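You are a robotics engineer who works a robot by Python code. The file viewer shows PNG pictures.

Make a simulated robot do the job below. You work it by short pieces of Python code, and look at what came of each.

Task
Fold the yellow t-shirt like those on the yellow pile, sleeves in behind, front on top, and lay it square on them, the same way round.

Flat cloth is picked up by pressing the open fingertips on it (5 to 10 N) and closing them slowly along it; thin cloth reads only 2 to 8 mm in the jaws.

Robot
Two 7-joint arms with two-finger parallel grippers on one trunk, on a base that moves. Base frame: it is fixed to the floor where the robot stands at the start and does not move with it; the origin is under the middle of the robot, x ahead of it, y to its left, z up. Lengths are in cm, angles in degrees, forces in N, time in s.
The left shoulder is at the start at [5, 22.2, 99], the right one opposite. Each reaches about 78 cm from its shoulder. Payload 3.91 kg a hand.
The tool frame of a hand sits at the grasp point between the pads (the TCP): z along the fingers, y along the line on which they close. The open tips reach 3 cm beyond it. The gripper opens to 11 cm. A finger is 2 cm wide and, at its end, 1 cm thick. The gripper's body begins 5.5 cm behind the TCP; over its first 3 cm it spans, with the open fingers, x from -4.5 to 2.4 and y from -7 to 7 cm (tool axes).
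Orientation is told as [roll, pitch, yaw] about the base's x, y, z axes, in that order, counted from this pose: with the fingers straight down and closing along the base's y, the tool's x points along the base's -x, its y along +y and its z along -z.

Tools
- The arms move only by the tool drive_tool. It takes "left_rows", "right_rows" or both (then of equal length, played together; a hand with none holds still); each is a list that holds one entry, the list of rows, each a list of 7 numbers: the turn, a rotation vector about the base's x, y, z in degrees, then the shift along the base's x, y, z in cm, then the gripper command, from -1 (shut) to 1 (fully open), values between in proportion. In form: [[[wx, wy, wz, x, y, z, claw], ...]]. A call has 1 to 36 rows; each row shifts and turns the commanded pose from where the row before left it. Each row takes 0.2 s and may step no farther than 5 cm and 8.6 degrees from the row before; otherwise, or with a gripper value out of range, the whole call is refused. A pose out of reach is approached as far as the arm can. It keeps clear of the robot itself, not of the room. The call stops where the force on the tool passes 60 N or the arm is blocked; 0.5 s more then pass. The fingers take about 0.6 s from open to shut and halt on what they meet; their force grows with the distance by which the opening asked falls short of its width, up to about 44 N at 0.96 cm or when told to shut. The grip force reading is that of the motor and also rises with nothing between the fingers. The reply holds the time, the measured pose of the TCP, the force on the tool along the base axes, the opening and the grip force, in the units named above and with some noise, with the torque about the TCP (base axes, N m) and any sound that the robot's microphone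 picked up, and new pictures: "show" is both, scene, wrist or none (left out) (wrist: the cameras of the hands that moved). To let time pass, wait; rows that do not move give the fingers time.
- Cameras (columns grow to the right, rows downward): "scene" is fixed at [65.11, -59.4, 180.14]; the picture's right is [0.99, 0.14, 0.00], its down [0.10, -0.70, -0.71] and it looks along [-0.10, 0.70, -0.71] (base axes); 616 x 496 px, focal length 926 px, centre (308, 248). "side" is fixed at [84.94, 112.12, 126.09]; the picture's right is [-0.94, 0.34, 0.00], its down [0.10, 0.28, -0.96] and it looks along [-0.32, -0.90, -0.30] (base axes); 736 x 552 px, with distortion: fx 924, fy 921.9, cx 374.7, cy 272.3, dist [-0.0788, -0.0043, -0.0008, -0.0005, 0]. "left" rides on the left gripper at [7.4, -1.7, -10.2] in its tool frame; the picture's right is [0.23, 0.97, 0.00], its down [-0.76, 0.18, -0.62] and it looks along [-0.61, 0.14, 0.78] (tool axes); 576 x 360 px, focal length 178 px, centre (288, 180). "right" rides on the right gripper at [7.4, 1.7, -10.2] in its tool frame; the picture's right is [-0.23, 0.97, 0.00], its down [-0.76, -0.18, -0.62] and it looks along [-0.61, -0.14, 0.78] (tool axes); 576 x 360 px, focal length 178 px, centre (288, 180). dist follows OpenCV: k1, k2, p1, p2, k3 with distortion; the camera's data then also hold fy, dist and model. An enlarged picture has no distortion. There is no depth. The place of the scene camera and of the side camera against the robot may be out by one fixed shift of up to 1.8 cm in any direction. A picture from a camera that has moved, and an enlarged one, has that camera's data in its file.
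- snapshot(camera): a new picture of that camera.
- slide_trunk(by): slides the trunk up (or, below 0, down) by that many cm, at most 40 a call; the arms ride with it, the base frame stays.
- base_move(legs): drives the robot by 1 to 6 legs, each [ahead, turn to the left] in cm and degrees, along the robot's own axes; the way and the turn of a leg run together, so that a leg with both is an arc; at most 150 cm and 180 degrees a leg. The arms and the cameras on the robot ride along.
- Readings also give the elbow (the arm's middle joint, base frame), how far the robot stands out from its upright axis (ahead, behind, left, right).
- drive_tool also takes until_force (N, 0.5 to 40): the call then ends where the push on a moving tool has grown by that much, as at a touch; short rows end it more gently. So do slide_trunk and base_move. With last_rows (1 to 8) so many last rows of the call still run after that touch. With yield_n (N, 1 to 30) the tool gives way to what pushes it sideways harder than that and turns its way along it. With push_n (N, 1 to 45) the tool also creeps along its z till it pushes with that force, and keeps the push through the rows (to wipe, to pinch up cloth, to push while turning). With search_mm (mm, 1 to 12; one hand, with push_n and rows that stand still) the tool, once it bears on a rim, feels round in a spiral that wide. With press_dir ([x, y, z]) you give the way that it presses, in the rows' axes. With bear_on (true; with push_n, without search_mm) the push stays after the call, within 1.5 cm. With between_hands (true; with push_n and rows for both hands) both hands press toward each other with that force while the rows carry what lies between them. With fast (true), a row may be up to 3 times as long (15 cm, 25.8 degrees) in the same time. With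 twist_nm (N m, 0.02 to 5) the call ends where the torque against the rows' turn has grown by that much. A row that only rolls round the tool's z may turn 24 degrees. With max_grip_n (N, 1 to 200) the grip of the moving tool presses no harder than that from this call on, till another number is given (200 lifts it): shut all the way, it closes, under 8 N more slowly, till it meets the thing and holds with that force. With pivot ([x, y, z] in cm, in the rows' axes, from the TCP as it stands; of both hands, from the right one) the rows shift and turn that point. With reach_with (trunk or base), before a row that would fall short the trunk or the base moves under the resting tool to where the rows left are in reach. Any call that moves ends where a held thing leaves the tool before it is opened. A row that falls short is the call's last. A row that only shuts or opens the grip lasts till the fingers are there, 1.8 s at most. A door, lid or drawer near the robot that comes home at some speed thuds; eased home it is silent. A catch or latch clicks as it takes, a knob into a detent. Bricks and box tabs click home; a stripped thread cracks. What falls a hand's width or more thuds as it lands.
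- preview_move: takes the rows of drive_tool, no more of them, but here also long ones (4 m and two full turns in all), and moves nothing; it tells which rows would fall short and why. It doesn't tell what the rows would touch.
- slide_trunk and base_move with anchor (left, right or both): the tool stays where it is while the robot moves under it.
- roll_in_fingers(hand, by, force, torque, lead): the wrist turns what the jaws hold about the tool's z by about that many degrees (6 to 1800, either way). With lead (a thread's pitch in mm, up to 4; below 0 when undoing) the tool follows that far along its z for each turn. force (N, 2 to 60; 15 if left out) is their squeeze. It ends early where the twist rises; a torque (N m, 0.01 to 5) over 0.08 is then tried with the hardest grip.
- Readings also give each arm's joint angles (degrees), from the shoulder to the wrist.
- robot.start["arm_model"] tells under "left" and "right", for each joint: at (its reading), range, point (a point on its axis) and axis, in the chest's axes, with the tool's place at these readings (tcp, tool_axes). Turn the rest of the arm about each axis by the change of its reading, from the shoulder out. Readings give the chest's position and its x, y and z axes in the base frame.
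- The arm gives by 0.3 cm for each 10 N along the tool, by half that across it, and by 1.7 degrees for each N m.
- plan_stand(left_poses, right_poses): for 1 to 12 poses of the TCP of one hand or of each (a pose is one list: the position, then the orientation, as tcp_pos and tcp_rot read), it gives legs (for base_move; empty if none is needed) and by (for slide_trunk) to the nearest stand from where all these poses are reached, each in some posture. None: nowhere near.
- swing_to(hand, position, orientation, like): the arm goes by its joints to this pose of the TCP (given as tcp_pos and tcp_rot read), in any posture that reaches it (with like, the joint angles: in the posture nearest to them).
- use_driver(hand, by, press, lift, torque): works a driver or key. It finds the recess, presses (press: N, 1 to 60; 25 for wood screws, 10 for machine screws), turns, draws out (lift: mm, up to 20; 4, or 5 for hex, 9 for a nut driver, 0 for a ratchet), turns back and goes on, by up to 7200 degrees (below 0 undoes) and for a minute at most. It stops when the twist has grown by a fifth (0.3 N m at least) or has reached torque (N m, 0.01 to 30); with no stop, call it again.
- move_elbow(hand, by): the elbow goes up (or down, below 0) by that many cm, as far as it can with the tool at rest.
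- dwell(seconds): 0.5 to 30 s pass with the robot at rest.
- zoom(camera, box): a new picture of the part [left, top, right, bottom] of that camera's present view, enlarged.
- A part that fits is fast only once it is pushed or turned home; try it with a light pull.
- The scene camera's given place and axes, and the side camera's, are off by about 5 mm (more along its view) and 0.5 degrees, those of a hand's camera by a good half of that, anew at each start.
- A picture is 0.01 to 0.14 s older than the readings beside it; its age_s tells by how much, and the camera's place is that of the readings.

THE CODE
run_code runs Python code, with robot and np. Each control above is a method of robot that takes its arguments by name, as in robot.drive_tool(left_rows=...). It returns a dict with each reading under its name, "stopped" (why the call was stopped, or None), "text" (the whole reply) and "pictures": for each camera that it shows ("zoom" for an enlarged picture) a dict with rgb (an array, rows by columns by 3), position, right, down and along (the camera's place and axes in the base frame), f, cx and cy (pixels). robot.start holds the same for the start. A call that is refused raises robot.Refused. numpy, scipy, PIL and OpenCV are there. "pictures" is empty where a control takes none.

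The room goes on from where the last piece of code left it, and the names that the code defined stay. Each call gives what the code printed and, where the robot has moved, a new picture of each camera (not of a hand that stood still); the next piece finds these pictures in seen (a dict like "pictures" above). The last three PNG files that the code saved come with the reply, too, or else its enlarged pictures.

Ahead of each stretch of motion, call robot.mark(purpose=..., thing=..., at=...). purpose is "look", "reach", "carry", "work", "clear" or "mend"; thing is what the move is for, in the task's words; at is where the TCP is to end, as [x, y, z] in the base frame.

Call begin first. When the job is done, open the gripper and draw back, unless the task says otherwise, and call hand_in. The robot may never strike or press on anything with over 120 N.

Request:
begin()

```text
The code runs in /workdir/runs/start0.
clock: 0.0
left_tcp_pos: [29.57, 27.45, 111.04]
left_tcp_rot: [-0.1, -0.1, 0.0]
left_wrist_force: [0.0, 0.0, 0.0]
left_ft_torque: [0.0, 0.0, 0.0]
left_opening: 11.0
left_grasp_force: 0.0
left_joint angles: [2.4, 137.5, 32.4, 102.1, -34.2, 103.4, -147.1]
left_elbow: [5.7, 41.5, 121.7]
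right_tcp_pos: [39.36, -9.1, 111.14]
right_tcp_rot: [0.0, 0.1, -0.1]
right_wrist_force: [0.0, 0.0, 0.0]
right_ft_torque: [0.0, 0.0, 0.0]
right_opening: 11.0
right_grasp_force: 0.1
right_joint angles: [152.4, 16.5, -122.7, 77.4, -32.1, 98.6, -132.7]
right_elbow: [19.4, -29.1, 124.2]
trunk travel left (down, up): [-23.2, 25.1]
robot x, y, heading: [-0.19, -0.02, 0.1]
stands out: [44.0, 29.0, 49.0, 36.0]
chest position: [0.0, 0.0, 99.0]
chest axes: [[1.0, 0.0, 0.0], [0.0, 1.0, 0.0], [0.0, 0.0, 1.0]]
at 0 s; pictures: scene, right, left, side
```

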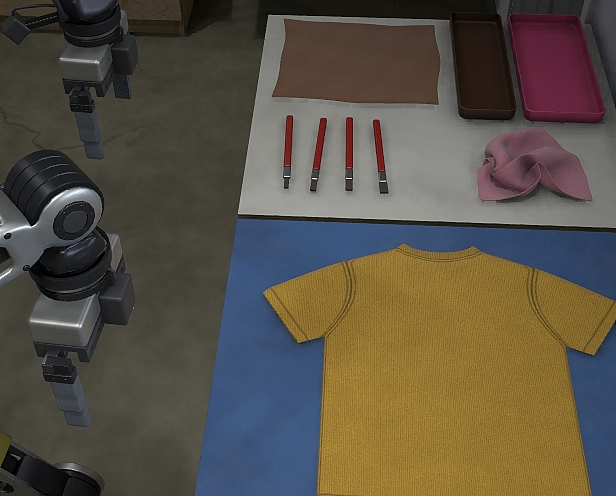

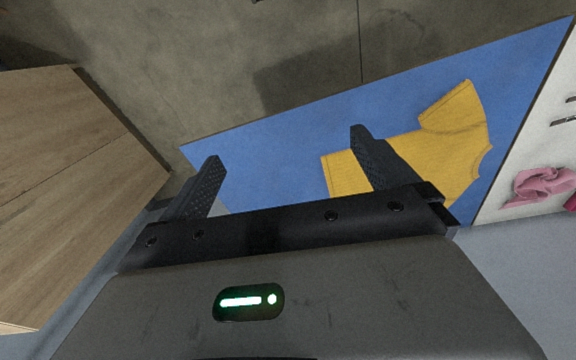

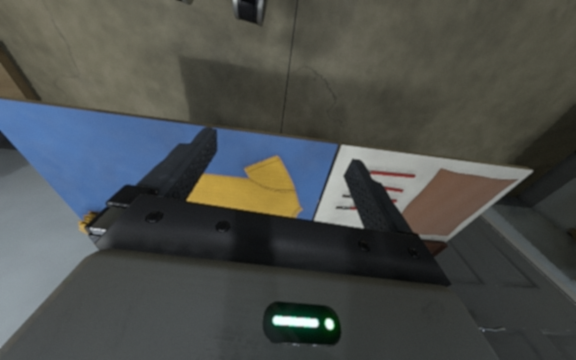

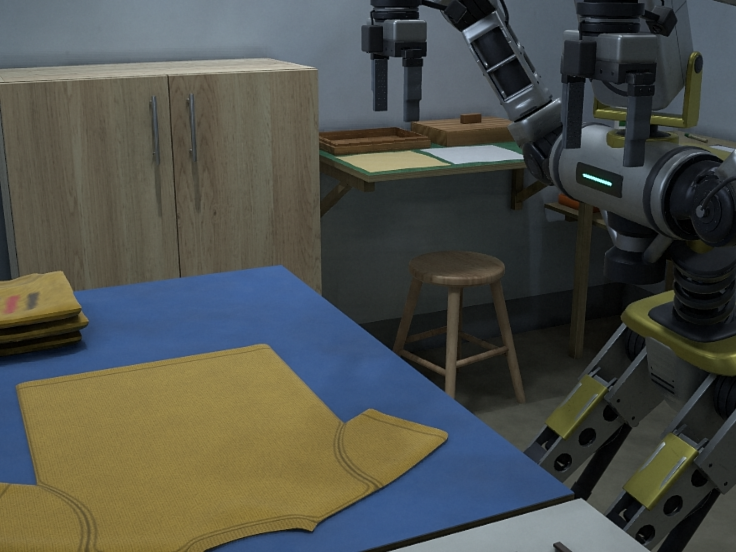

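```python
import json
from PIL import Image
S=robot.start
print(S.keys())
for k,p in S['pictures'].items():
    print(k,{a:(b if a!='rgb' else b.shape) for a,b in p.items()})
print(S['arm_model'])
z=robot.zoom(camera='side',box=[0,240,160,380])
z2=robot.zoom(camera='scene',box=[240,200,616,496])
z3=robot.zoom(camera='right',box=[160,0,576,260])
```

```text
dict_keys(['stopped', 'text', 'clock', 'left_tcp_pos', 'left_tcp_rot', 'left_wrist_force', 'left_ft_torque', 'left_opening', 'left_grasp_force', 'left_joint angles', 'left_elbow', 'right_tcp_pos', 'right_tcp_rot', 'right_wrist_force', 'right_ft_torque', 'right_opening', 'right_grasp_force', 'right_joint angles', 'right_elbow', 'trunk travel left (down, up)', 'robot x, y, heading', 'stands out', 'chest position', 'chest axes', 'pictures', 'arm_model'])
scene {'position': array([ 65.11, -59.4 , 180.14]), 'right': array([0.9897, 0.1432, 0.    ]), 'down': array([ 0.1014, -0.7011, -0.7058]), 'along': array([-0.101 ,  0.6985, -0.7084]), 'f': 925.5, 'cx': 308.0, 'cy': 248.0, 'age_s': 0.023, 'rgb': (496, 616, 3)}
right {'position': array([ 32.14,  -7.27, 121.29]), 'right': array([ 0.23  ,  0.9732, -0.002 ]), 'down': array([ 0.7616, -0.1788,  0.6229]), 'along': array([ 0.6058, -0.1447, -0.7824]), 'f': 178.0, 'cx': 288.0, 'cy': 180.0, 'age_s': 0.02, 'rgb': (360, 576, 3)}
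left {'position': array([ 22.17,  25.75, 121.19]), 'right': array([-0.2263,  0.9741, -0.0028]), 'down': array([0.7606, 0.1785, 0.6242]), 'along': array([ 0.6086,  0.1391, -0.7812]), 'f': 178.0, 'cx': 288.0, 'cy': 180.0, 'age_s': 0.03, 'rgb': (360, 576, 3)}
side {'position': array([ 84.94, 112.12, 126.09]), 'right': array([-0.9406,  0.3395,  0.    ]), 'down': array([ 0.1003,  0.2779, -0.9554]), 'along': array([-0.3244, -0.8986, -0.2954]), 'f': 924.0, 'cx': 374.7, 'cy': 272.3, 'fy': 921.9, 'dist': array([-0.0788, -0.0043, -0.0008, -0.0005,  0.    ]), 'model': 'radial', 'age_s': 0.042, 'rgb': (552, 736, 3)}
{'left': {'at': [2.4, 137.53, 32.38, 102.13, -34.23, 103.37, -147.12], 'range': [[-66.0, 170.0], [-23.0, 147.0], [-147.0, 147.0], [2.0, 144.0], [-164.0, 164.0], [-115.0, 115.0], [-172.0, 172.0]], 'point': [[5.0, 15.78, 0.0], [5.0, 22.22, 0.0], [4.72, 28.25, 6.58], [5.74, 41.53, 22.73], [13.55, 37.82, 26.48], [29.55, 27.47, 31.04], [29.55, 27.47, 25.54]], 'axis': [[0.0, -1.0, 0.0], [0.9991, 0.0, 0.0418], [0.0309, -0.6752, -0.737], [0.5589, 0.623, -0.5473], [-0.8167, 0.528, -0.2329], [0.5431, 0.8397, -0.0004], [-0.0012, 0.0013, 1.0]], 'slides': [False, False, False, False, False, False, False], 'tcp': [29.57, 27.45, 12.04], 'tool_axes': [[-1.0, 0.0002, -0.0012], [0.0002, 1.0, -0.0013], [0.0012, -0.0013, -1.0]]}, 'right': {'at': [152.39, 16.5, -122.74, 77.35, -32.07, 98.59, -132.73], 'range': [[-66.0, 170.0], [-23.0, 147.0], [-147.0, 147.0], [2.0, 144.0], [-164.0, 164.0], [-115.0, 115.0], [-172.0, 172.0]], 'point': [[5.0, -15.78, 0.0], [5.0, -22.22, 0.0], [8.97, -24.76, 7.59], [19.4, -29.06, 25.21], [26.21, -23.29, 28.25], [39.39, -9.09, 31.15], [39.38, -9.1, 25.65]], 'axis': [[0.0, -1.0, 0.0], [0.8861, 0.0, -0.4634], [0.4443, -0.2839, 0.8497], [-0.6742, 0.5186, 0.5259], [0.6729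, 0.7248, 0.148], [-0.7329, 0.6803, 0.0009], [-0.0016, -0.0005, -1.0]], 'slides': [False, False, False, False, False, False, False], 'tcp': [39.36, -9.1, 12.15], 'tool_axes': [[-1.0, 0.0023, 0.0016], [0.0023, 1.0, -0.0005], [-0.0016, -0.0005, -1.0]]}}
at 0 s; pictures: 002_zoom.png, 003_zoom.png, 004_zoom.png
```

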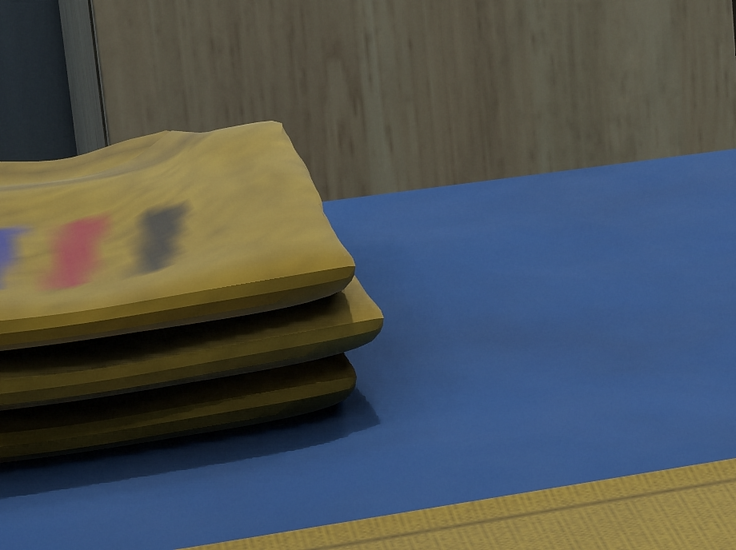

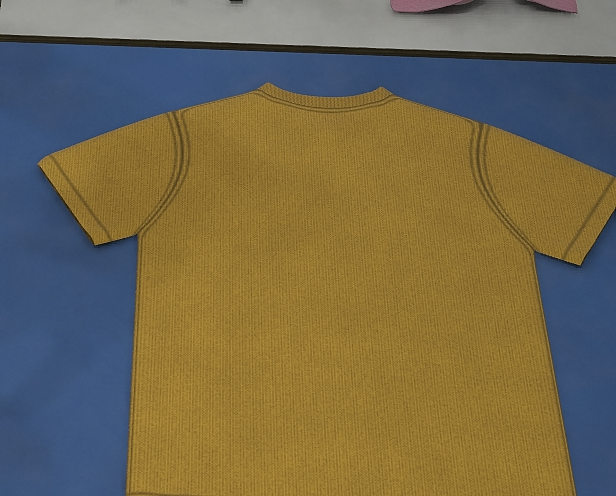

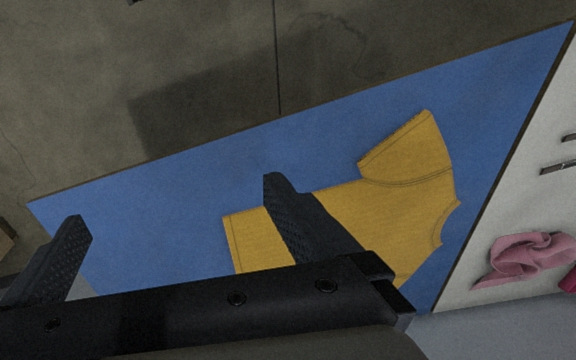

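```python
import cv2
def ray(p,u,v):
    if 'dist' in p:
        K=np.array([[p['f'],0,p['cx']],[0,p['fy'],p['cy']],[0,0,1]])
        x,y=cv2.undistortPoints(np.array([[[u,v]]],float),K,np.array(p['dist']))[0,0]
    else:
        x,y=(u-p['cx'])/p['f'],(v-p['cy'])/p.get('fy',p['f'])
    d=np.array(p['along'])+x*np.array(p['right'])+y*np.array(p['down'])
    return np.array(p['position'],float),d/np.linalg.norm(d)
def onz(p,u,v,z):
    o,d=ray(p,u,v); return o+d*(z-o[2])/d[2]
def tri(*obs):
    A=np.zeros((3,3));b=np.zeros(3);R=[ray(*o) for o in obs]
    for o,d in R:
        M=np.eye(3)-np.outer(d,d);A+=M;b+=M@o
    X=np.linalg.solve(A,b)
    return X,[float(np.linalg.norm(np.cross(X-o,d))) for o,d in R]
def proj(p,X):
    X=np.atleast_2d(np.array(X,float))-p['position']
    x=X@p['right']/(X@p['along']);y=X@p['down']/(X@p['along'])
    if 'dist' in p:
        k1,k2,p1,p2,k3=p['dist'];r2=x*x+y*y;s=1+k1*r2+k2*r2*r2
        x,y=x*s+2*p1*x*y+p2*(r2+2*x*x),y*s+p1*(r2+2*y*y)+2*p2*x*y
    return np.stack([p['cx']+p['f']*x,p['cy']+p.get('fy',p['f'])*y],1)
np.set_printoptions(precision=2,suppress=True,linewidth=160)
P=S['pictures'];sc,sd,R0,L0=P['scene'],P['side'],P['right'],P['left']
F={'sleeve tip top':[(sc,263,293),(sd,448,434),(R0,469,79),(L0,278,155)],
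'sleeve tip bot':[(sc,298,343),(sd,370,409),(R0,418,117),(L0,244,168)],
'armpit':[(sc,324,337),(sd,343,423),(R0,420,129)],
'hem near':[(sc,317,495),(sd,267,344),(R0,320,156)],
'neck near':[(sc,403,244),(sd,313,531),(R0,492,146)],
'table corner':[(sc,238,219),(sd,574,495),(R0,573,16),(L0,338,144)]}
for k,o in F.items():
    print(k,tri(*o[:2]),tri(*o))
    if len(o)==4: print('   hands',tri(*o[2:]))
```

```text
sleeve tip top (array([46.06, 29.36, 79.57]), [0.48516294533732607, 0.48516294533733445]) (array([46.5 , 28.59, 79.54]), [1.1365084061591644, 0.492922427097157, 1.1585138679058187, 0.2880804336757562])
   hands (array([47.65, 28.68, 78.09]), [0.03867046397426663, 0.038670463974270534])
sleeve tip bot (array([52.33, 20.9 , 79.69]), [0.25207656196089184, 0.2520765619608806]) (array([52.66, 19.97, 79.72]), [0.9406238778844755, 0.5790010473662681, 1.1540682374843487, 0.35377818792638205])
   hands (array([53.93, 19.79, 78.29]), [0.18644403453427588, 0.1864440345342847])
armpit (array([55.95, 22.65, 79.39]), [0.46946265642394264, 0.46946265642394575]) (array([56.13, 21.48, 79.23]), [1.283124484428923, 0.45848870570890665, 1.2775703803843836])
hem near (array([58.52, -2.28, 79.99]), [0.6025449150240894, 0.6025449150240989]) (array([58.35, -3.53, 79.94]), [1.2947767986111223, 0.7078965362829907, 1.157471309965103])
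neck near (array([65.44, 42.67, 79.52]), [0.31365341552688303, 0.31365341552687825]) (array([65.68, 41.44, 79.09]), [1.3563755680723975, 0.4063481624789427, 1.473343908678798])
table corner (array([39.33, 44.61, 79.14]), [0.5860821838099974, 0.5860821838099936]) (array([39.92, 43.62, 78.87]), [1.5386134468330808, 0.6353111572795916, 1.386669662987155, 0.5781787380959321])
   hands (array([41.04, 43.95, 77.22]), [0.07125197187879476, 0.07125197187879252])
at 0 s; pictures: none, as the robot has not moved
```

```python
def topview(p,z,x0,x1,y0,y1,s=8,grid=True):
    # picture: up = +x, left = +y
    ys=np.arange(y1,y0,-1/s);xs=np.arange(x1,x0,-1/s)
    Y,X=np.meshgrid(ys,xs)
    pts=np.stack([X.ravel(),Y.ravel(),np.full(X.size,z)],1)
    uv=proj(p,pts).astype(np.float32)
    uv[((pts-p['position'])@p['along'])<1]=-10
    im=cv2.remap(p['rgb'],uv[:,0].reshape(X.shape),uv[:,1].reshape(X.shape),cv2.INTER_CUBIC)
    im=np.ascontiguousarray(im)
    if grid:
        ov=im.copy()
        for x in range(int(np.ceil(x0/10))*10,int(x1)+1,10):
            r=int((x1-x)*s);cv2.line(ov,(0,r),(im.shape[1],r),(255,255,255),1);cv2.putText(im,str(x),(2,r-2),0,0.4,(255,255,255),1);cv2.putText(ov,str(x),(2,r-2),0,0.4,(255,255,255),1)
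        for y in range(int(np.ceil(y0/10))*10,int(y1)+1,10):
            c=int((y1-y)*s);cv2.line(ov,(c,0),(c,im.shape[0]),(255,255,255),1);cv2.putText(im,str(y),(c+2,12),0,0.4,(255,255,255),1);cv2.putText(ov,str(y),(c+2,12),0,0.4,(255,255,255),1)
        im=cv2.addWeighted(im,0.7,ov,0.3,0)
    return im
def save(n,im): Image.fromarray(im).save(n)
save('a.png',topview(sc,79.5,35,110,-15,55,10))
save('b.png',topview(sd,79.3,35,125,-70,55,7))
zl=robot.zoom(camera='left',box=[30,170,150,260])['pictures']['zoom']
save('c.png',zl['rgb'])
```

```text
at 0 s; pictures: a.png, b.png, c.png
```

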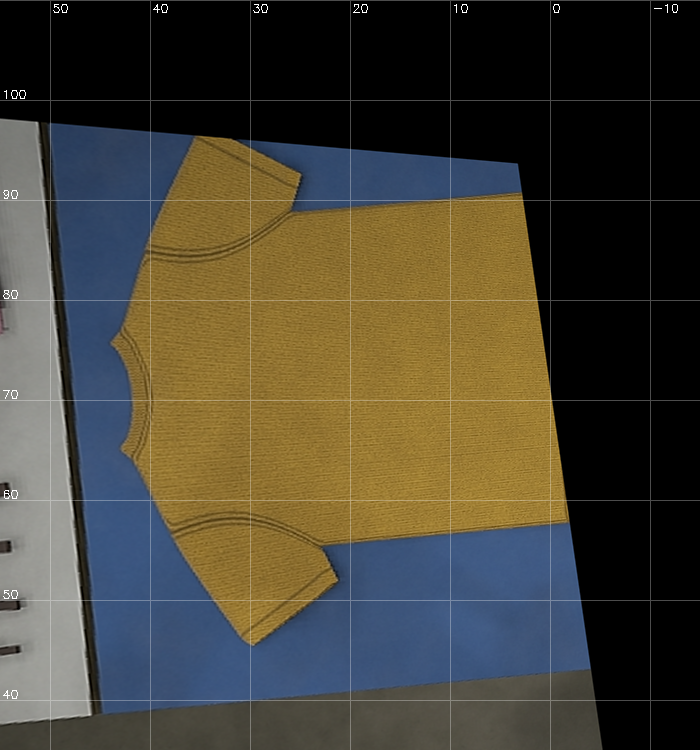

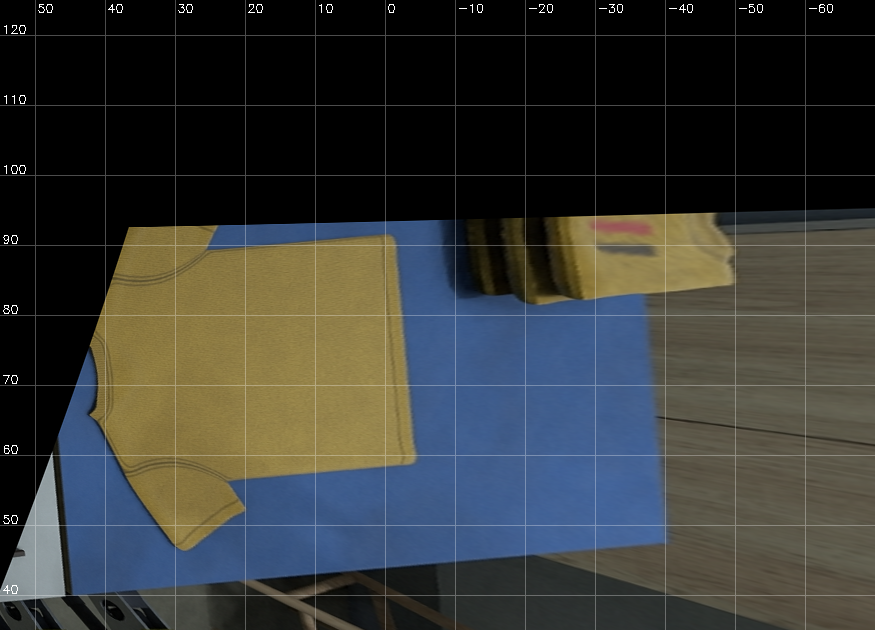

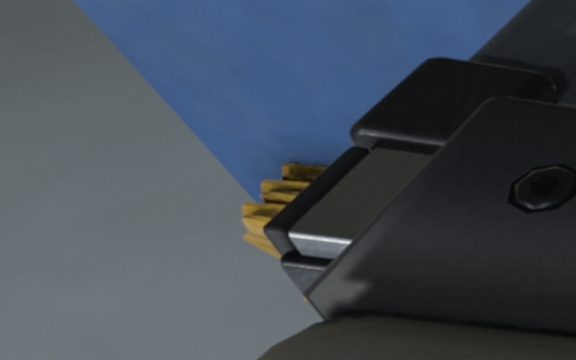

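```python
z=robot.zoom(camera='side',box=[440,230,736,552])
z=robot.zoom(camera='side',box=[0,255,120,365])
z=robot.zoom(camera='scene',box=[0,380,200,496])
for lp,rp in [([[86,37,81,0,0,0]],[[89,2,81,0,0,0]]),([[86,37,81,0,-30,0]],[[89,2,81,0,-30,0]]),([[100,-30,87,0,-30,0]],[[86,-30,87,0,-30,0]]),([[100,-30,87,0,0,0]],[[86,-30,87,0,0,0]])]:
    try:
        r=robot.plan_stand(left_poses=lp,right_poses=rp);print(r['text'])
    except Exception as e: print(e)
```

```text
legs: [[0.0, 26.6], [33.54, 0.0], [0.0, -26.6]]
by: 0.0
legs: [[0.0, 26.6], [33.54, 0.0], [0.0, -26.6]]
by: 0.0
legs: [[0.0, -38.7], [48.02, 0.0], [0.0, 23.7]]
by: -10.0
legs: [[0.0, -38.7], [96.05, 0.0], [0.0, 98.7]]
by: 10.0
at 0 s; pictures: scene, side, 006_zoom.png, 007_zoom.png, 008_zoom.png
```

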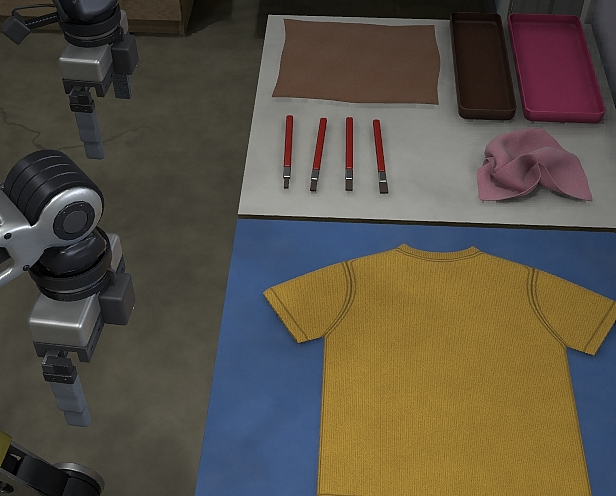

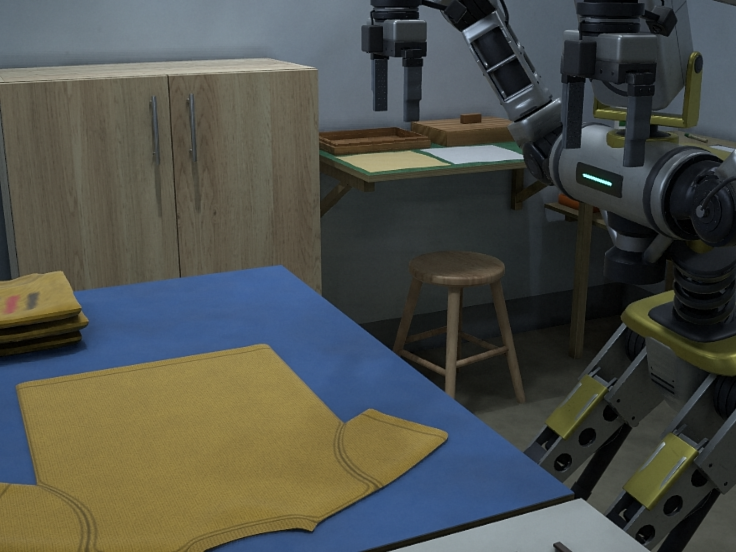

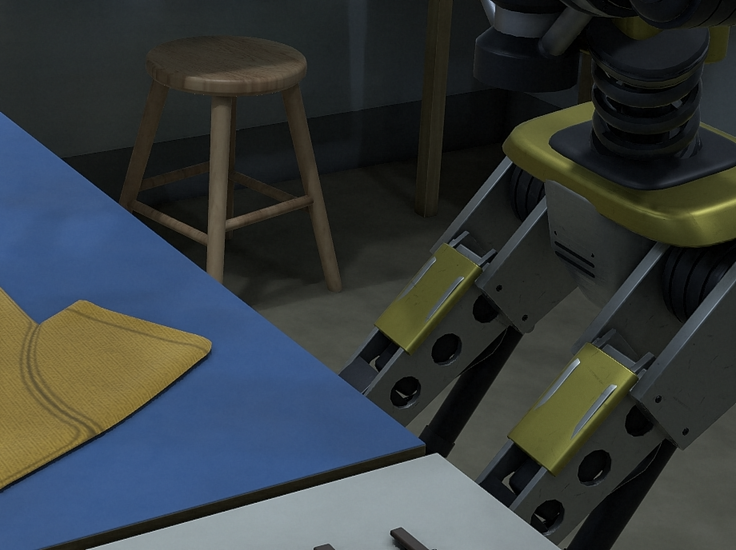

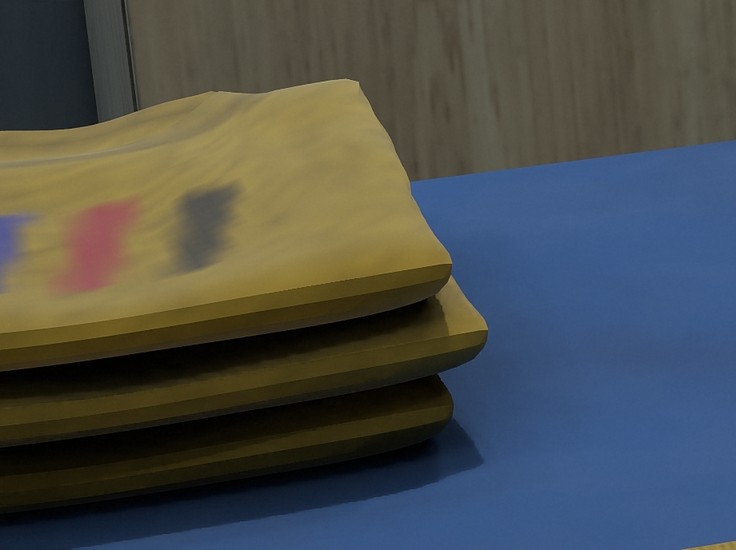

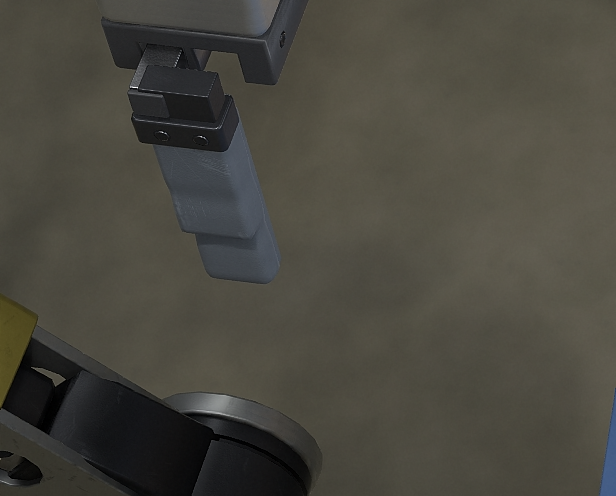

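```python
def ony(p,u,v,y):
    o,d=ray(p,u,v); return o+d*(y-o[1])/d[1]
sh=np.array([1.3,-1.0,-1.4])
for n,u,v,y in [('lidar front',604,272,1),('lidar top',606,250,1),('chest led',597,181,1),('plate far corner',622,316,-12),('plate near',715,372,15),('plate mid',665,345,1),('thigh R',585,382,-12),('thigh R low',550,428,-12),('thigh L',680,440,14),('thigh L low',628,490,14),('knee R',525,455,-12)]:
    print(n,ony(sd,u,v,y)+sh)
print('knee scene',[onz(sc,100,490,z) for z in (30,40,50)], [onz(sc,5,445,z) for z in (50,55,60)])
# table edge and wall
for u,v in [(238,219),(197,495)]: print(onz(sc,u,v,79.4)+sh)
for u,v in [(574,495),(282,265),(75,290)]: print(onz(sd,u,v,79.3)+sh)
for u,v in [(573,16),(180,146),(473,224),(215,198)]: print('R',onz(R0,u,v,77.8))
for u,v in [(338,144),(0,98),(80,217),(30,165),(313,221)]: print('L',onz(L0,u,v,77.8))
print(onz(sc,600,60,79.4),onz(sc,615,110,79.4))
```

```text
lidar front [ 9.92 -0.   84.4 ]
lidar top [ 9.86  0.   87.8 ]
chest led [12.26  0.   98.32]
plate far corner [ -3.34 -13.    71.37]
plate near [-0.77 14.   72.28]
plate mid [-2.59  0.   71.  ]
thigh R [  3.07 -13.    60.11]
thigh R low [  9.42 -13.    52.46]
thigh L [ 3.25 13.   61.65]
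thigh L low [11.62 13.   55.07]
knee R [ 14.02 -13.    48.12]
knee scene [array([15.19, 21.81, 30.  ]), array([18.51, 16.4 , 40.  ]), array([21.84, 10.99, 50.  ])] [array([ 3.96, 16.74, 50.  ]), array([ 6.31, 13.82, 55.  ]), array([ 8.66, 10.89, 60.  ])]
[40.13 43.77 78.  ]
[44.77 -4.88 78.  ]
[41.55 44.09 77.9 ]
[ 48.73 -40.85  77.9 ]
[ 84.02 -38.53  77.9 ]
R [40.85 43.22 77.8 ]
R [ 47.64 -41.14  77.8 ]
R [103.4   49.47  77.8 ]
R [ 67.76 -41.28  77.8 ]
L [40.86 43.74 77.8 ]
L [ 47.63 -36.19  77.8 ]
L [ 91.2  -38.65  77.8 ]
L [ 67.8 -41.6  77.8]
L [73.33 47.32 77.8 ]
[99.1  98.58 79.4 ] [100.55  82.66  79.4 ]
at 0 s; pictures: none, as the robot has not moved
```

```python
from scipy.spatial.transform import Rotation as Rot
from scipy.optimize import least_squares
R_DOWN=np.diag([-1.,1,-1])
def Rof(rpy): return Rot.from_euler('xyz',rpy,degrees=True).as_matrix()@R_DOWN
def rpy_of(R): return Rot.from_matrix(R@R_DOWN.T).as_euler('xyz',degrees=True)
def tipcorners(r,h):
    p=np.array(r[h+'_tcp_pos']);R=Rof(r[h+'_tcp_rot']);o=r[h+'_opening']/2
    return [p+R@np.array([sx,sy*(o+t),3]) for sy in(-1,1) for t in (0,1) for sx in(-1,1)]
def mark_pts(p,pts,sc_=1):
    im=p['rgb'].copy()
    for u,v in proj(p,pts):
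        if abs(u)<5000 and abs(v)<5000: cv2.circle(im,(int(round(u)),int(round(v))),2,(255,0,0),-1)
    return im
pts=tipcorners(S,'left')+tipcorners(S,'right')
ims=[]
for cam,box in [('scene',[30,370,130,450]),('scene',[50,100,150,180]),('side',[350,60,450,135]),('side',[555,105,665,187])]:
    z=robot.zoom(camera=cam,box=box)['pictures']['zoom']
    ims.append(cv2.resize(mark_pts(z,pts),(616,496)) if cam=='side' else mark_pts(z,pts)); print({k:v for k,v in z.items() if k!='rgb'},z['rgb'].shape)
    globals()['zz%d'%len(ims)]=z
save('a.png',np.hstack([mark_pts(zz1,pts),mark_pts(zz2,pts)]))
save('b.png',np.hstack([mark_pts(zz3,pts)[:540],mark_pts(zz4,pts)[:540]]))
```

```text
{'position': array([ 65.11, -59.4 , 180.14]), 'right': array([0.99, 0.14, 0.  ]), 'down': array([ 0.1 , -0.7 , -0.71]), 'along': array([-0.1 ,  0.7 , -0.71]), 'f': 5701.4, 'cx': 1712.5, 'cy': -749.9, 'age_s': 0.023} (496, 616, 3)
{'position': array([ 65.11, -59.4 , 180.14]), 'right': array([0.99, 0.14, 0.  ]), 'down': array([ 0.1 , -0.7 , -0.71]), 'along': array([-0.1 ,  0.7 , -0.71]), 'f': 5701.4, 'cx': 1589.3, 'cy': 913.3, 'age_s': 0.023} (496, 616, 3)
{'position': array([ 84.94, 112.12, 126.09]), 'right': array([-0.94,  0.34,  0.  ]), 'down': array([ 0.1 ,  0.28, -0.96]), 'along': array([-0.32, -0.9 , -0.3 ]), 'f': 6703.0, 'cx': 183.1, 'cy': 1550.3, 'age_s': 0.042} (550, 736, 3)
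{'position': array([ 84.94, 112.12, 126.09]), 'right': array([-0.94,  0.34,  0.  ]), 'down': array([ 0.1 ,  0.28, -0.96]), 'along': array([-0.32, -0.9 , -0.3 ]), 'f': 6040.4, 'cx': -1183.1, 'cy': 1109.3, 'age_s': 0.042} (550, 736, 3)
at 0 s; pictures: a.png, b.png
```

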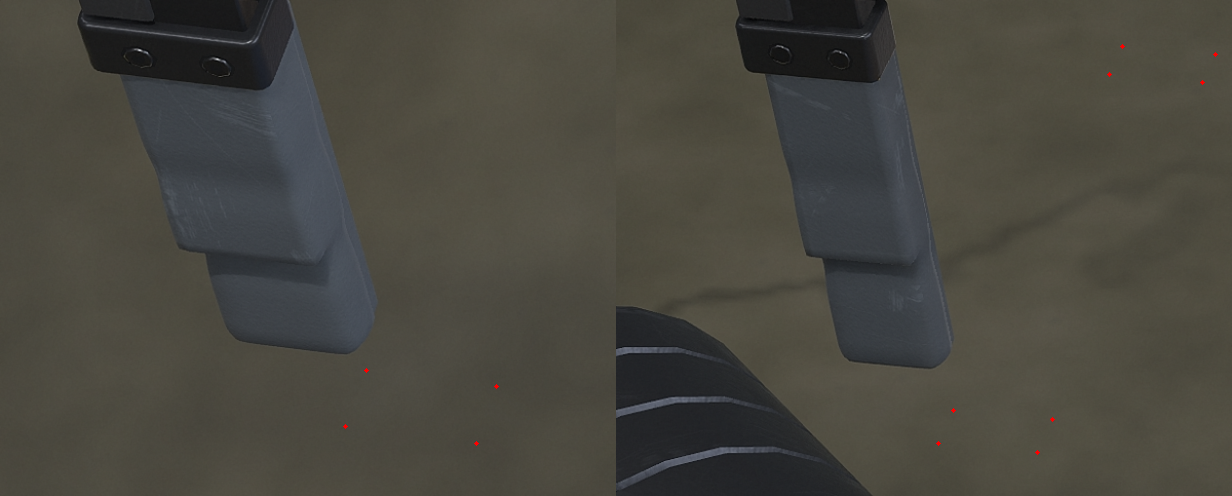

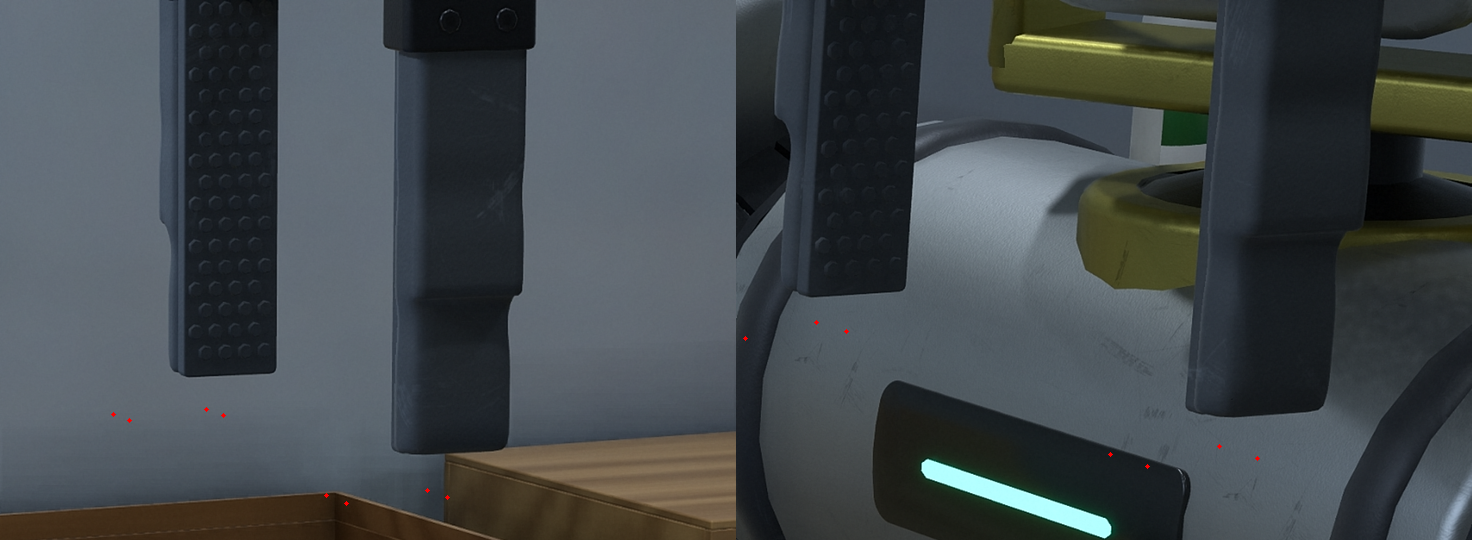

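```python
def adj(p,dp,dr):
    q=dict(p);Rm=Rot.from_rotvec(np.radians(dr)).as_matrix()
    q['position']=np.array(p['position'])+dp
    for k in('right','down','along'): q[k]=Rm@np.array(p[k])
    return q
def adjhand(p,Rtool,dp,dr):
    return adj(p,Rtool@dp,Rtool@dr)
pr=np.array(S['right_tcp_pos']);pl=np.array(S['left_tcp_pos'])
KN=[('scene',zz1,291,349,pr+[0,-6.35,-3]),('scene',zz2,276,366,pl+[0,-6.35,-3]),('side',zz3,230,375,pr+[0,-5.5,-3]),('side',zz3,455,453,pr+[0,6.4,-3]),('side',zz4,121,293,pl+[0,-5.5,-3]),('side',zz4,527,413,pl+[0,6.4,-3])]
RT={'left':Rof(S['left_tcp_rot']),'right':Rof(S['right_tcp_rot'])}
# planar features: (camera name, picture, Rtool, u, v), height over the cloth's plane
nm={id(sc):'scene',id(sd):'side',id(R0):'right',id(L0):'left'}
FE={k:([(nm[id(p)],p,RT.get(nm[id(p)]),u,v) for p,u,v in o],-0.3 if 'table' in k else 0) for k,o in F.items()}
FE['table corner2']=([('side',sd,None,282,265),('right',R0,RT['right'],180,146)],-0.3)
def cams(x):
    return {'scene':(x[0:3]+x[3:6],x[6:9]),'side':(x[0:3]+x[9:12],x[12:15]),'left':(x[15:18],x[18:21]),'right':(x[21:24],x[24:27])}
def fix(name,p,Rt=None,x=None):
    c=cams(CAL if x is None else x)[name]
    return adj(p,*c) if Rt is None else adjhand(p,Rt,*c)
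def bundle(extra=None):
    keys=list(FE)
    x0=np.zeros(28+2*len(keys));x0[27]=78
    for i,k in enumerate(keys):
        o=FE[k][0][0];x0[28+2*i:30+2*i]=onz(o[1],o[3],o[4],79)[:2]
    sig=np.array([1.2]*3+[.4]*3+[.35]*3+[.4]*3+[.35]*3+([.2]*3+[.25]*3)*2)
    def res(x):
        r=list(x[:27]/sig)
        for n,p,u,v,X in KN:
            r+=list((proj(fix(n,p,None,x),X)[0]-[u,v])/(p['f']/1000*1.2))
        for i,k in enumerate(keys):
            X=[*x[28+2*i:30+2*i],x[27]+FE[k][1]]
            for n,p,Rt,u,v in FE[k][0]:
                r+=list((proj(fix(n,p,Rt,x),X)[0]-[u,v])/(1.2*p['f']/(925 if Rt is None else 178)))
        if extra: r+=extra(x)
        return np.array(r)
    s=least_squares(res,x0)
    print('cost',s.cost,'z',s.x[27]);print({k:(a.round(2),b.round(2)) for k,(a,b) in cams(s.x).items()})
    for i,k in enumerate(keys): print(k,s.x[28+2*i:30+2*i])
    return s.x
CAL=bundle()
ZC=CAL[27]
scf,sdf=fix('scene',sc),fix('side',sd)
save('a.png',topview(scf,ZC,35,110,-15,55,10))
save('b.png',topview(sdf,ZC,35,110,-15,55,10))
for n,u,v in [('far hem',17,385),('near hem',267,344),('far armpit',38,485)]: print(n,onz(sdf,u,v,ZC))
for n,u,v in [('near armpit',324,337),('far armpit',567,347),('far cuff low',594,355),('far shoulder',535,268),('near shoulder',346,260),('neck far',474,246),('neck near',403,244),('far side low',591,495),('near tip',263,293),('near cuff low',298,343)]: print(n,onz(scf,u,v,ZC))
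```

```text
cost 26.246181276592395 z 78.36955096328342
{'scene': (array([ 1.97, -0.21, -0.53]), array([-0.38,  0.07, -0.05])), 'side': (array([ 1.77, -0.19, -0.25]), array([ 0.32,  0.11, -0.28])), 'left': (array([0.02, 0.13, 0.  ]), array([-0.18,  0.04, -0.07])), 'right': (array([-0.08,  0.27, -0.1 ]), array([-0.36, -0.18, -0.38]))}
sleeve tip top [47.49 29.  ]
sleeve tip bot [53.74 20.34]
armpit [57.41 21.98]
hem near [59.86 -2.97]
neck near [66.93 41.96]
table corner [40.8  44.14]
table corner2 [ 48.13 -40.34]
far hem [92.53 -0.69 78.37]
near hem [59.85 -3.86 78.37]
far armpit [90.47 25.42 78.37]
near armpit [57.41 21.91 78.37]
far armpit [91.02 24.88 78.37]
far cuff low [94.62 23.98 78.37]
far shoulder [87.05 39.52 78.37]
near shoulder [58.77 37.19 78.37]
neck far [77.9  42.91 78.37]
neck near [67.07 41.82 78.37]
far side low [92.72  2.08 78.37]
near tip [47.5  28.84 78.37]
near cuff low [53.97 20.33 78.37]
at 0 s; pictures: a.png, b.png
```

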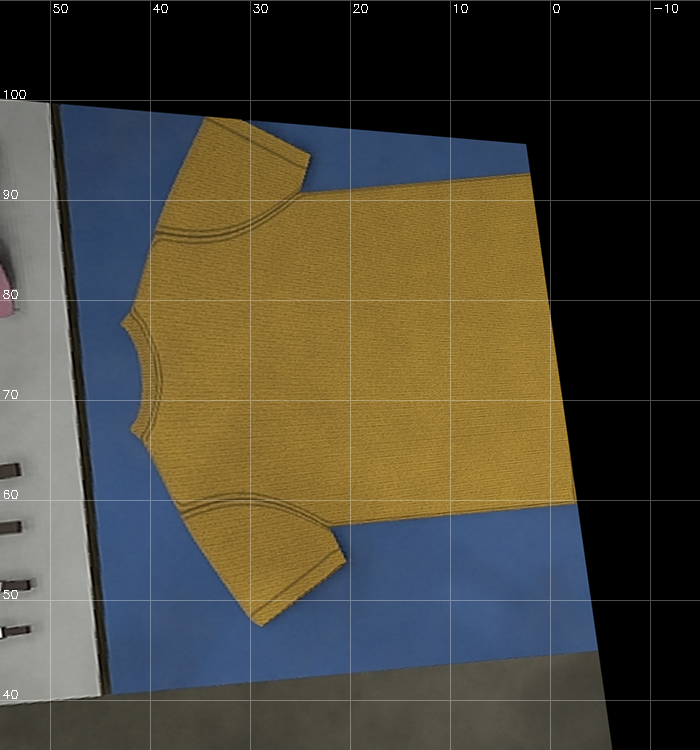

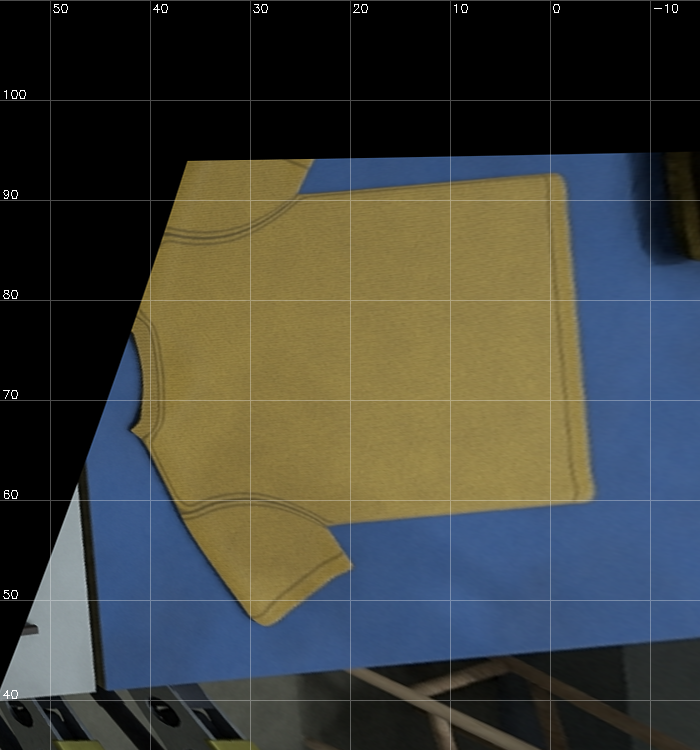

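```python
FE['hem near']=([o for o in FE['hem near'][0] if o[0]!='scene'],0)
CAL=bundle();ZC=CAL[27]
scf,sdf=fix('scene',sc),fix('side',sd)
z=robot.zoom(camera='scene',box=[380,215,500,311])
z=robot.zoom(camera='side',box=[335,390,458,482])
z=robot.zoom(camera='side',box=[180,440,330,552])
```

```text
cost 14.026416227182454 z 78.21385415510333
{'scene': (array([ 1.76,  0.12, -0.75]), array([-0.46,  0.02, -0.09])), 'side': (array([ 1.72,  0.08, -0.33]), array([ 0.22,  0.04, -0.21])), 'left': (array([0.04, 0.11, 0.02]), array([-0.15,  0.08, -0.06])), 'right': (array([ 0.  ,  0.09, -0.2 ]), array([-0.25, -0.13, -0.32]))}
sleeve tip top [47.48 28.93]
sleeve tip bot [53.74 20.26]
armpit [57.41 21.9 ]
hem near [59.82 -4.2 ]
neck near [66.93 41.87]
table corner [40.78 44.09]
table corner2 [ 48.13 -40.92]
at 0 s; pictures: 018_zoom.png, 019_zoom.png, 020_zoom.png
```

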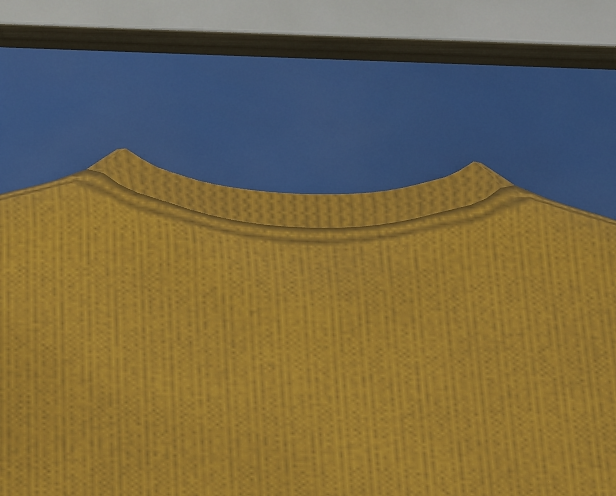

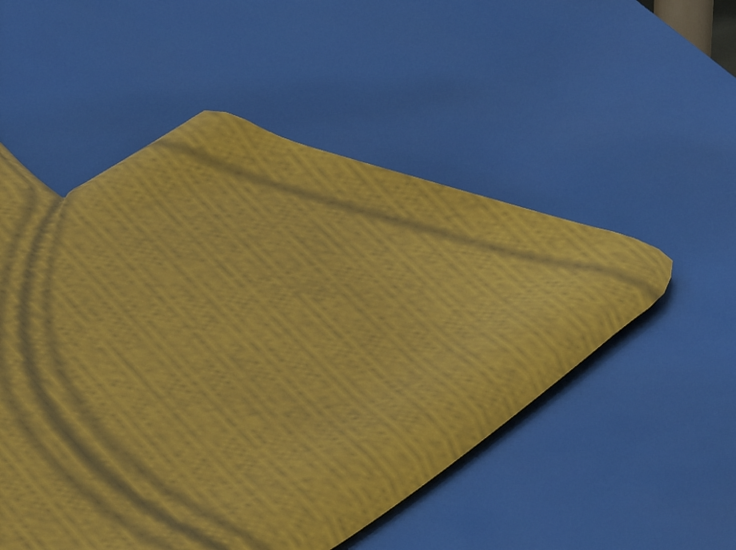

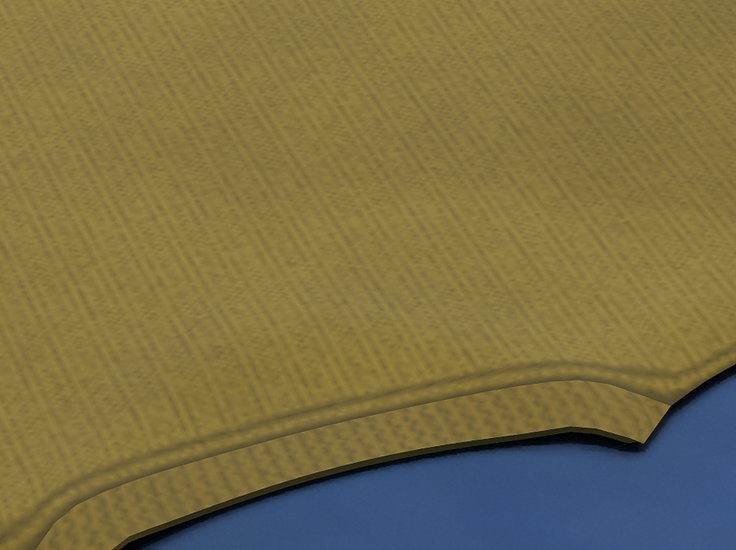

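```python
TH=np.radians(4.8);U=np.array([np.cos(TH),np.sin(TH),0]);V=np.array([-np.sin(TH),np.cos(TH),0]);Z=np.array([0,0,1.])
O=np.array([72.4,42.3,0]);ZT=77.8
def W_(u,v,h=0): return O+u*U+v*V+(ZT+h)*Z
def UV(p): 
    d=np.array(p,float)[:2]-O[:2];return np.array([d@U[:2],d@V[:2]])
def rot(ax,a): return Rot.from_rotvec(np.array(ax,float)*np.radians(a)).as_matrix()
def Ryaw(y): return rot(Z,y)@R_DOWN
def claw(o): return float(np.clip(o/5.5-1,-1,1))
def tcp_of_tip(t,R): return np.array(t)-3*R[:,2]
last=S
def cur(h,r=None):
    r=r or last
    return np.array(r[h+'_tcp_pos']),Rof(r[h+'_tcp_rot'])
def rows_of(h,way,start=None):
    p,R=start or cur(h);out=[]
    for q,Q,o in way:
        out.append([*map(float,np.degrees(Rot.from_matrix(Q@R.T).as_rotvec())),*map(float,q-p),claw(o)]);p,R=q,Q
    return out
def lerp(a,b,n,ease=True):
    rv=Rot.from_matrix(b[1]@a[1].T).as_rotvec();out=[]
    for i in range(1,n+1):
        t=i/n
        if ease: t=0.5*t+0.5*(t*t*(3-2*t))
        out.append((a[0]+(b[0]-a[0])*t,Rot.from_rotvec(rv*t).as_matrix()@a[1],a[2]+(b[2]-a[2])*t))
    return out
def emul(base,trunk,L=None,Rr=None):
    bx,by,bh=last['robot x, y, heading'];cz=last['chest position'][2]
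    M=rot(Z,bh-base[2])
    def T(w): return [(M@(q-[base[0],base[1],0])+[bx,by,cz-trunk],M@Q,o) for q,Q,o in w]
    kw={}
    if L: kw['left_rows']=[rows_of('left',T(L))]
    if Rr: kw['right_rows']=[rows_of('right',T(Rr))]
    try: print(robot.preview_move(**kw)['text'])
    except Exception as e: print('ERR',e)
def pose(u,v,h,yaw,leanv=0,leanu=0,o=4):
    # leanv>0: fingers point to -u ; leanu>0: fingers point to +v
    R=rot(U,leanu)@rot(V,leanv)@Ryaw(yaw+np.degrees(TH))
    return (tcp_of_tip(W_(u,v,h),R),R,o)
print(pose(0,0,0,0,20)[1][:,2],pose(0,0,0,0,0,20)[1][:,2])
Ln=[pose(-24,-13,12,60),pose(-24,-13,0,120),pose(-19,-13,8,110,5),pose(-10,-13,11,100,10),pose(3.5,-13,1.5,80,20)]
Rn=[pose(-15,-43,12,-50),pose(-15,-43,0,-90),pose(-13,-43,3,-90,5),pose(-10,-43,4,-90,15),pose(-6,-43,1.5,-90,30)]
emul((22.5,15.5,-8),107,Ln,Rn)
Lf=[pose(10,-13,12,60),pose(23.5,-13,0,60),pose(19,-13,8,70,-5),pose(10,-13,11,80,-10),pose(-3.5,-13,1.5,100,-25)]
Rf=[pose(5,-43,12,-50),pose(15,-43,0,-90),pose(13,-43,3,-90,-5),pose(10,-43,4,-90,-15),pose(6,-43,1.5,-90,-35)]
emul((34,14,-8),107,Lf,Rf)
```

```text
[-0.34 -0.03 -0.94] [-0.03  0.34 -0.94]
left hand would fall short: row 1, 2, 5 (row 1: joint 4 at its end (1 is at the shoulder); short by 1.0 cm and 2.0 degrees; another posture of the arm reaches the last pose; with reach_with the robot looks for a place from which the rows are in reach)
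left hand would fall short: row 2, 3, 5 (row 2: joint 1, 2 at its end (1 is at the shoulder); short by 9.2 cm and 0.0 degrees; the last pose is in reach with the trunk moved by 5.0 cm; with reach_with the robot looks for a place from which the rows are in reach)
at 0 s; pictures: scene, side
```

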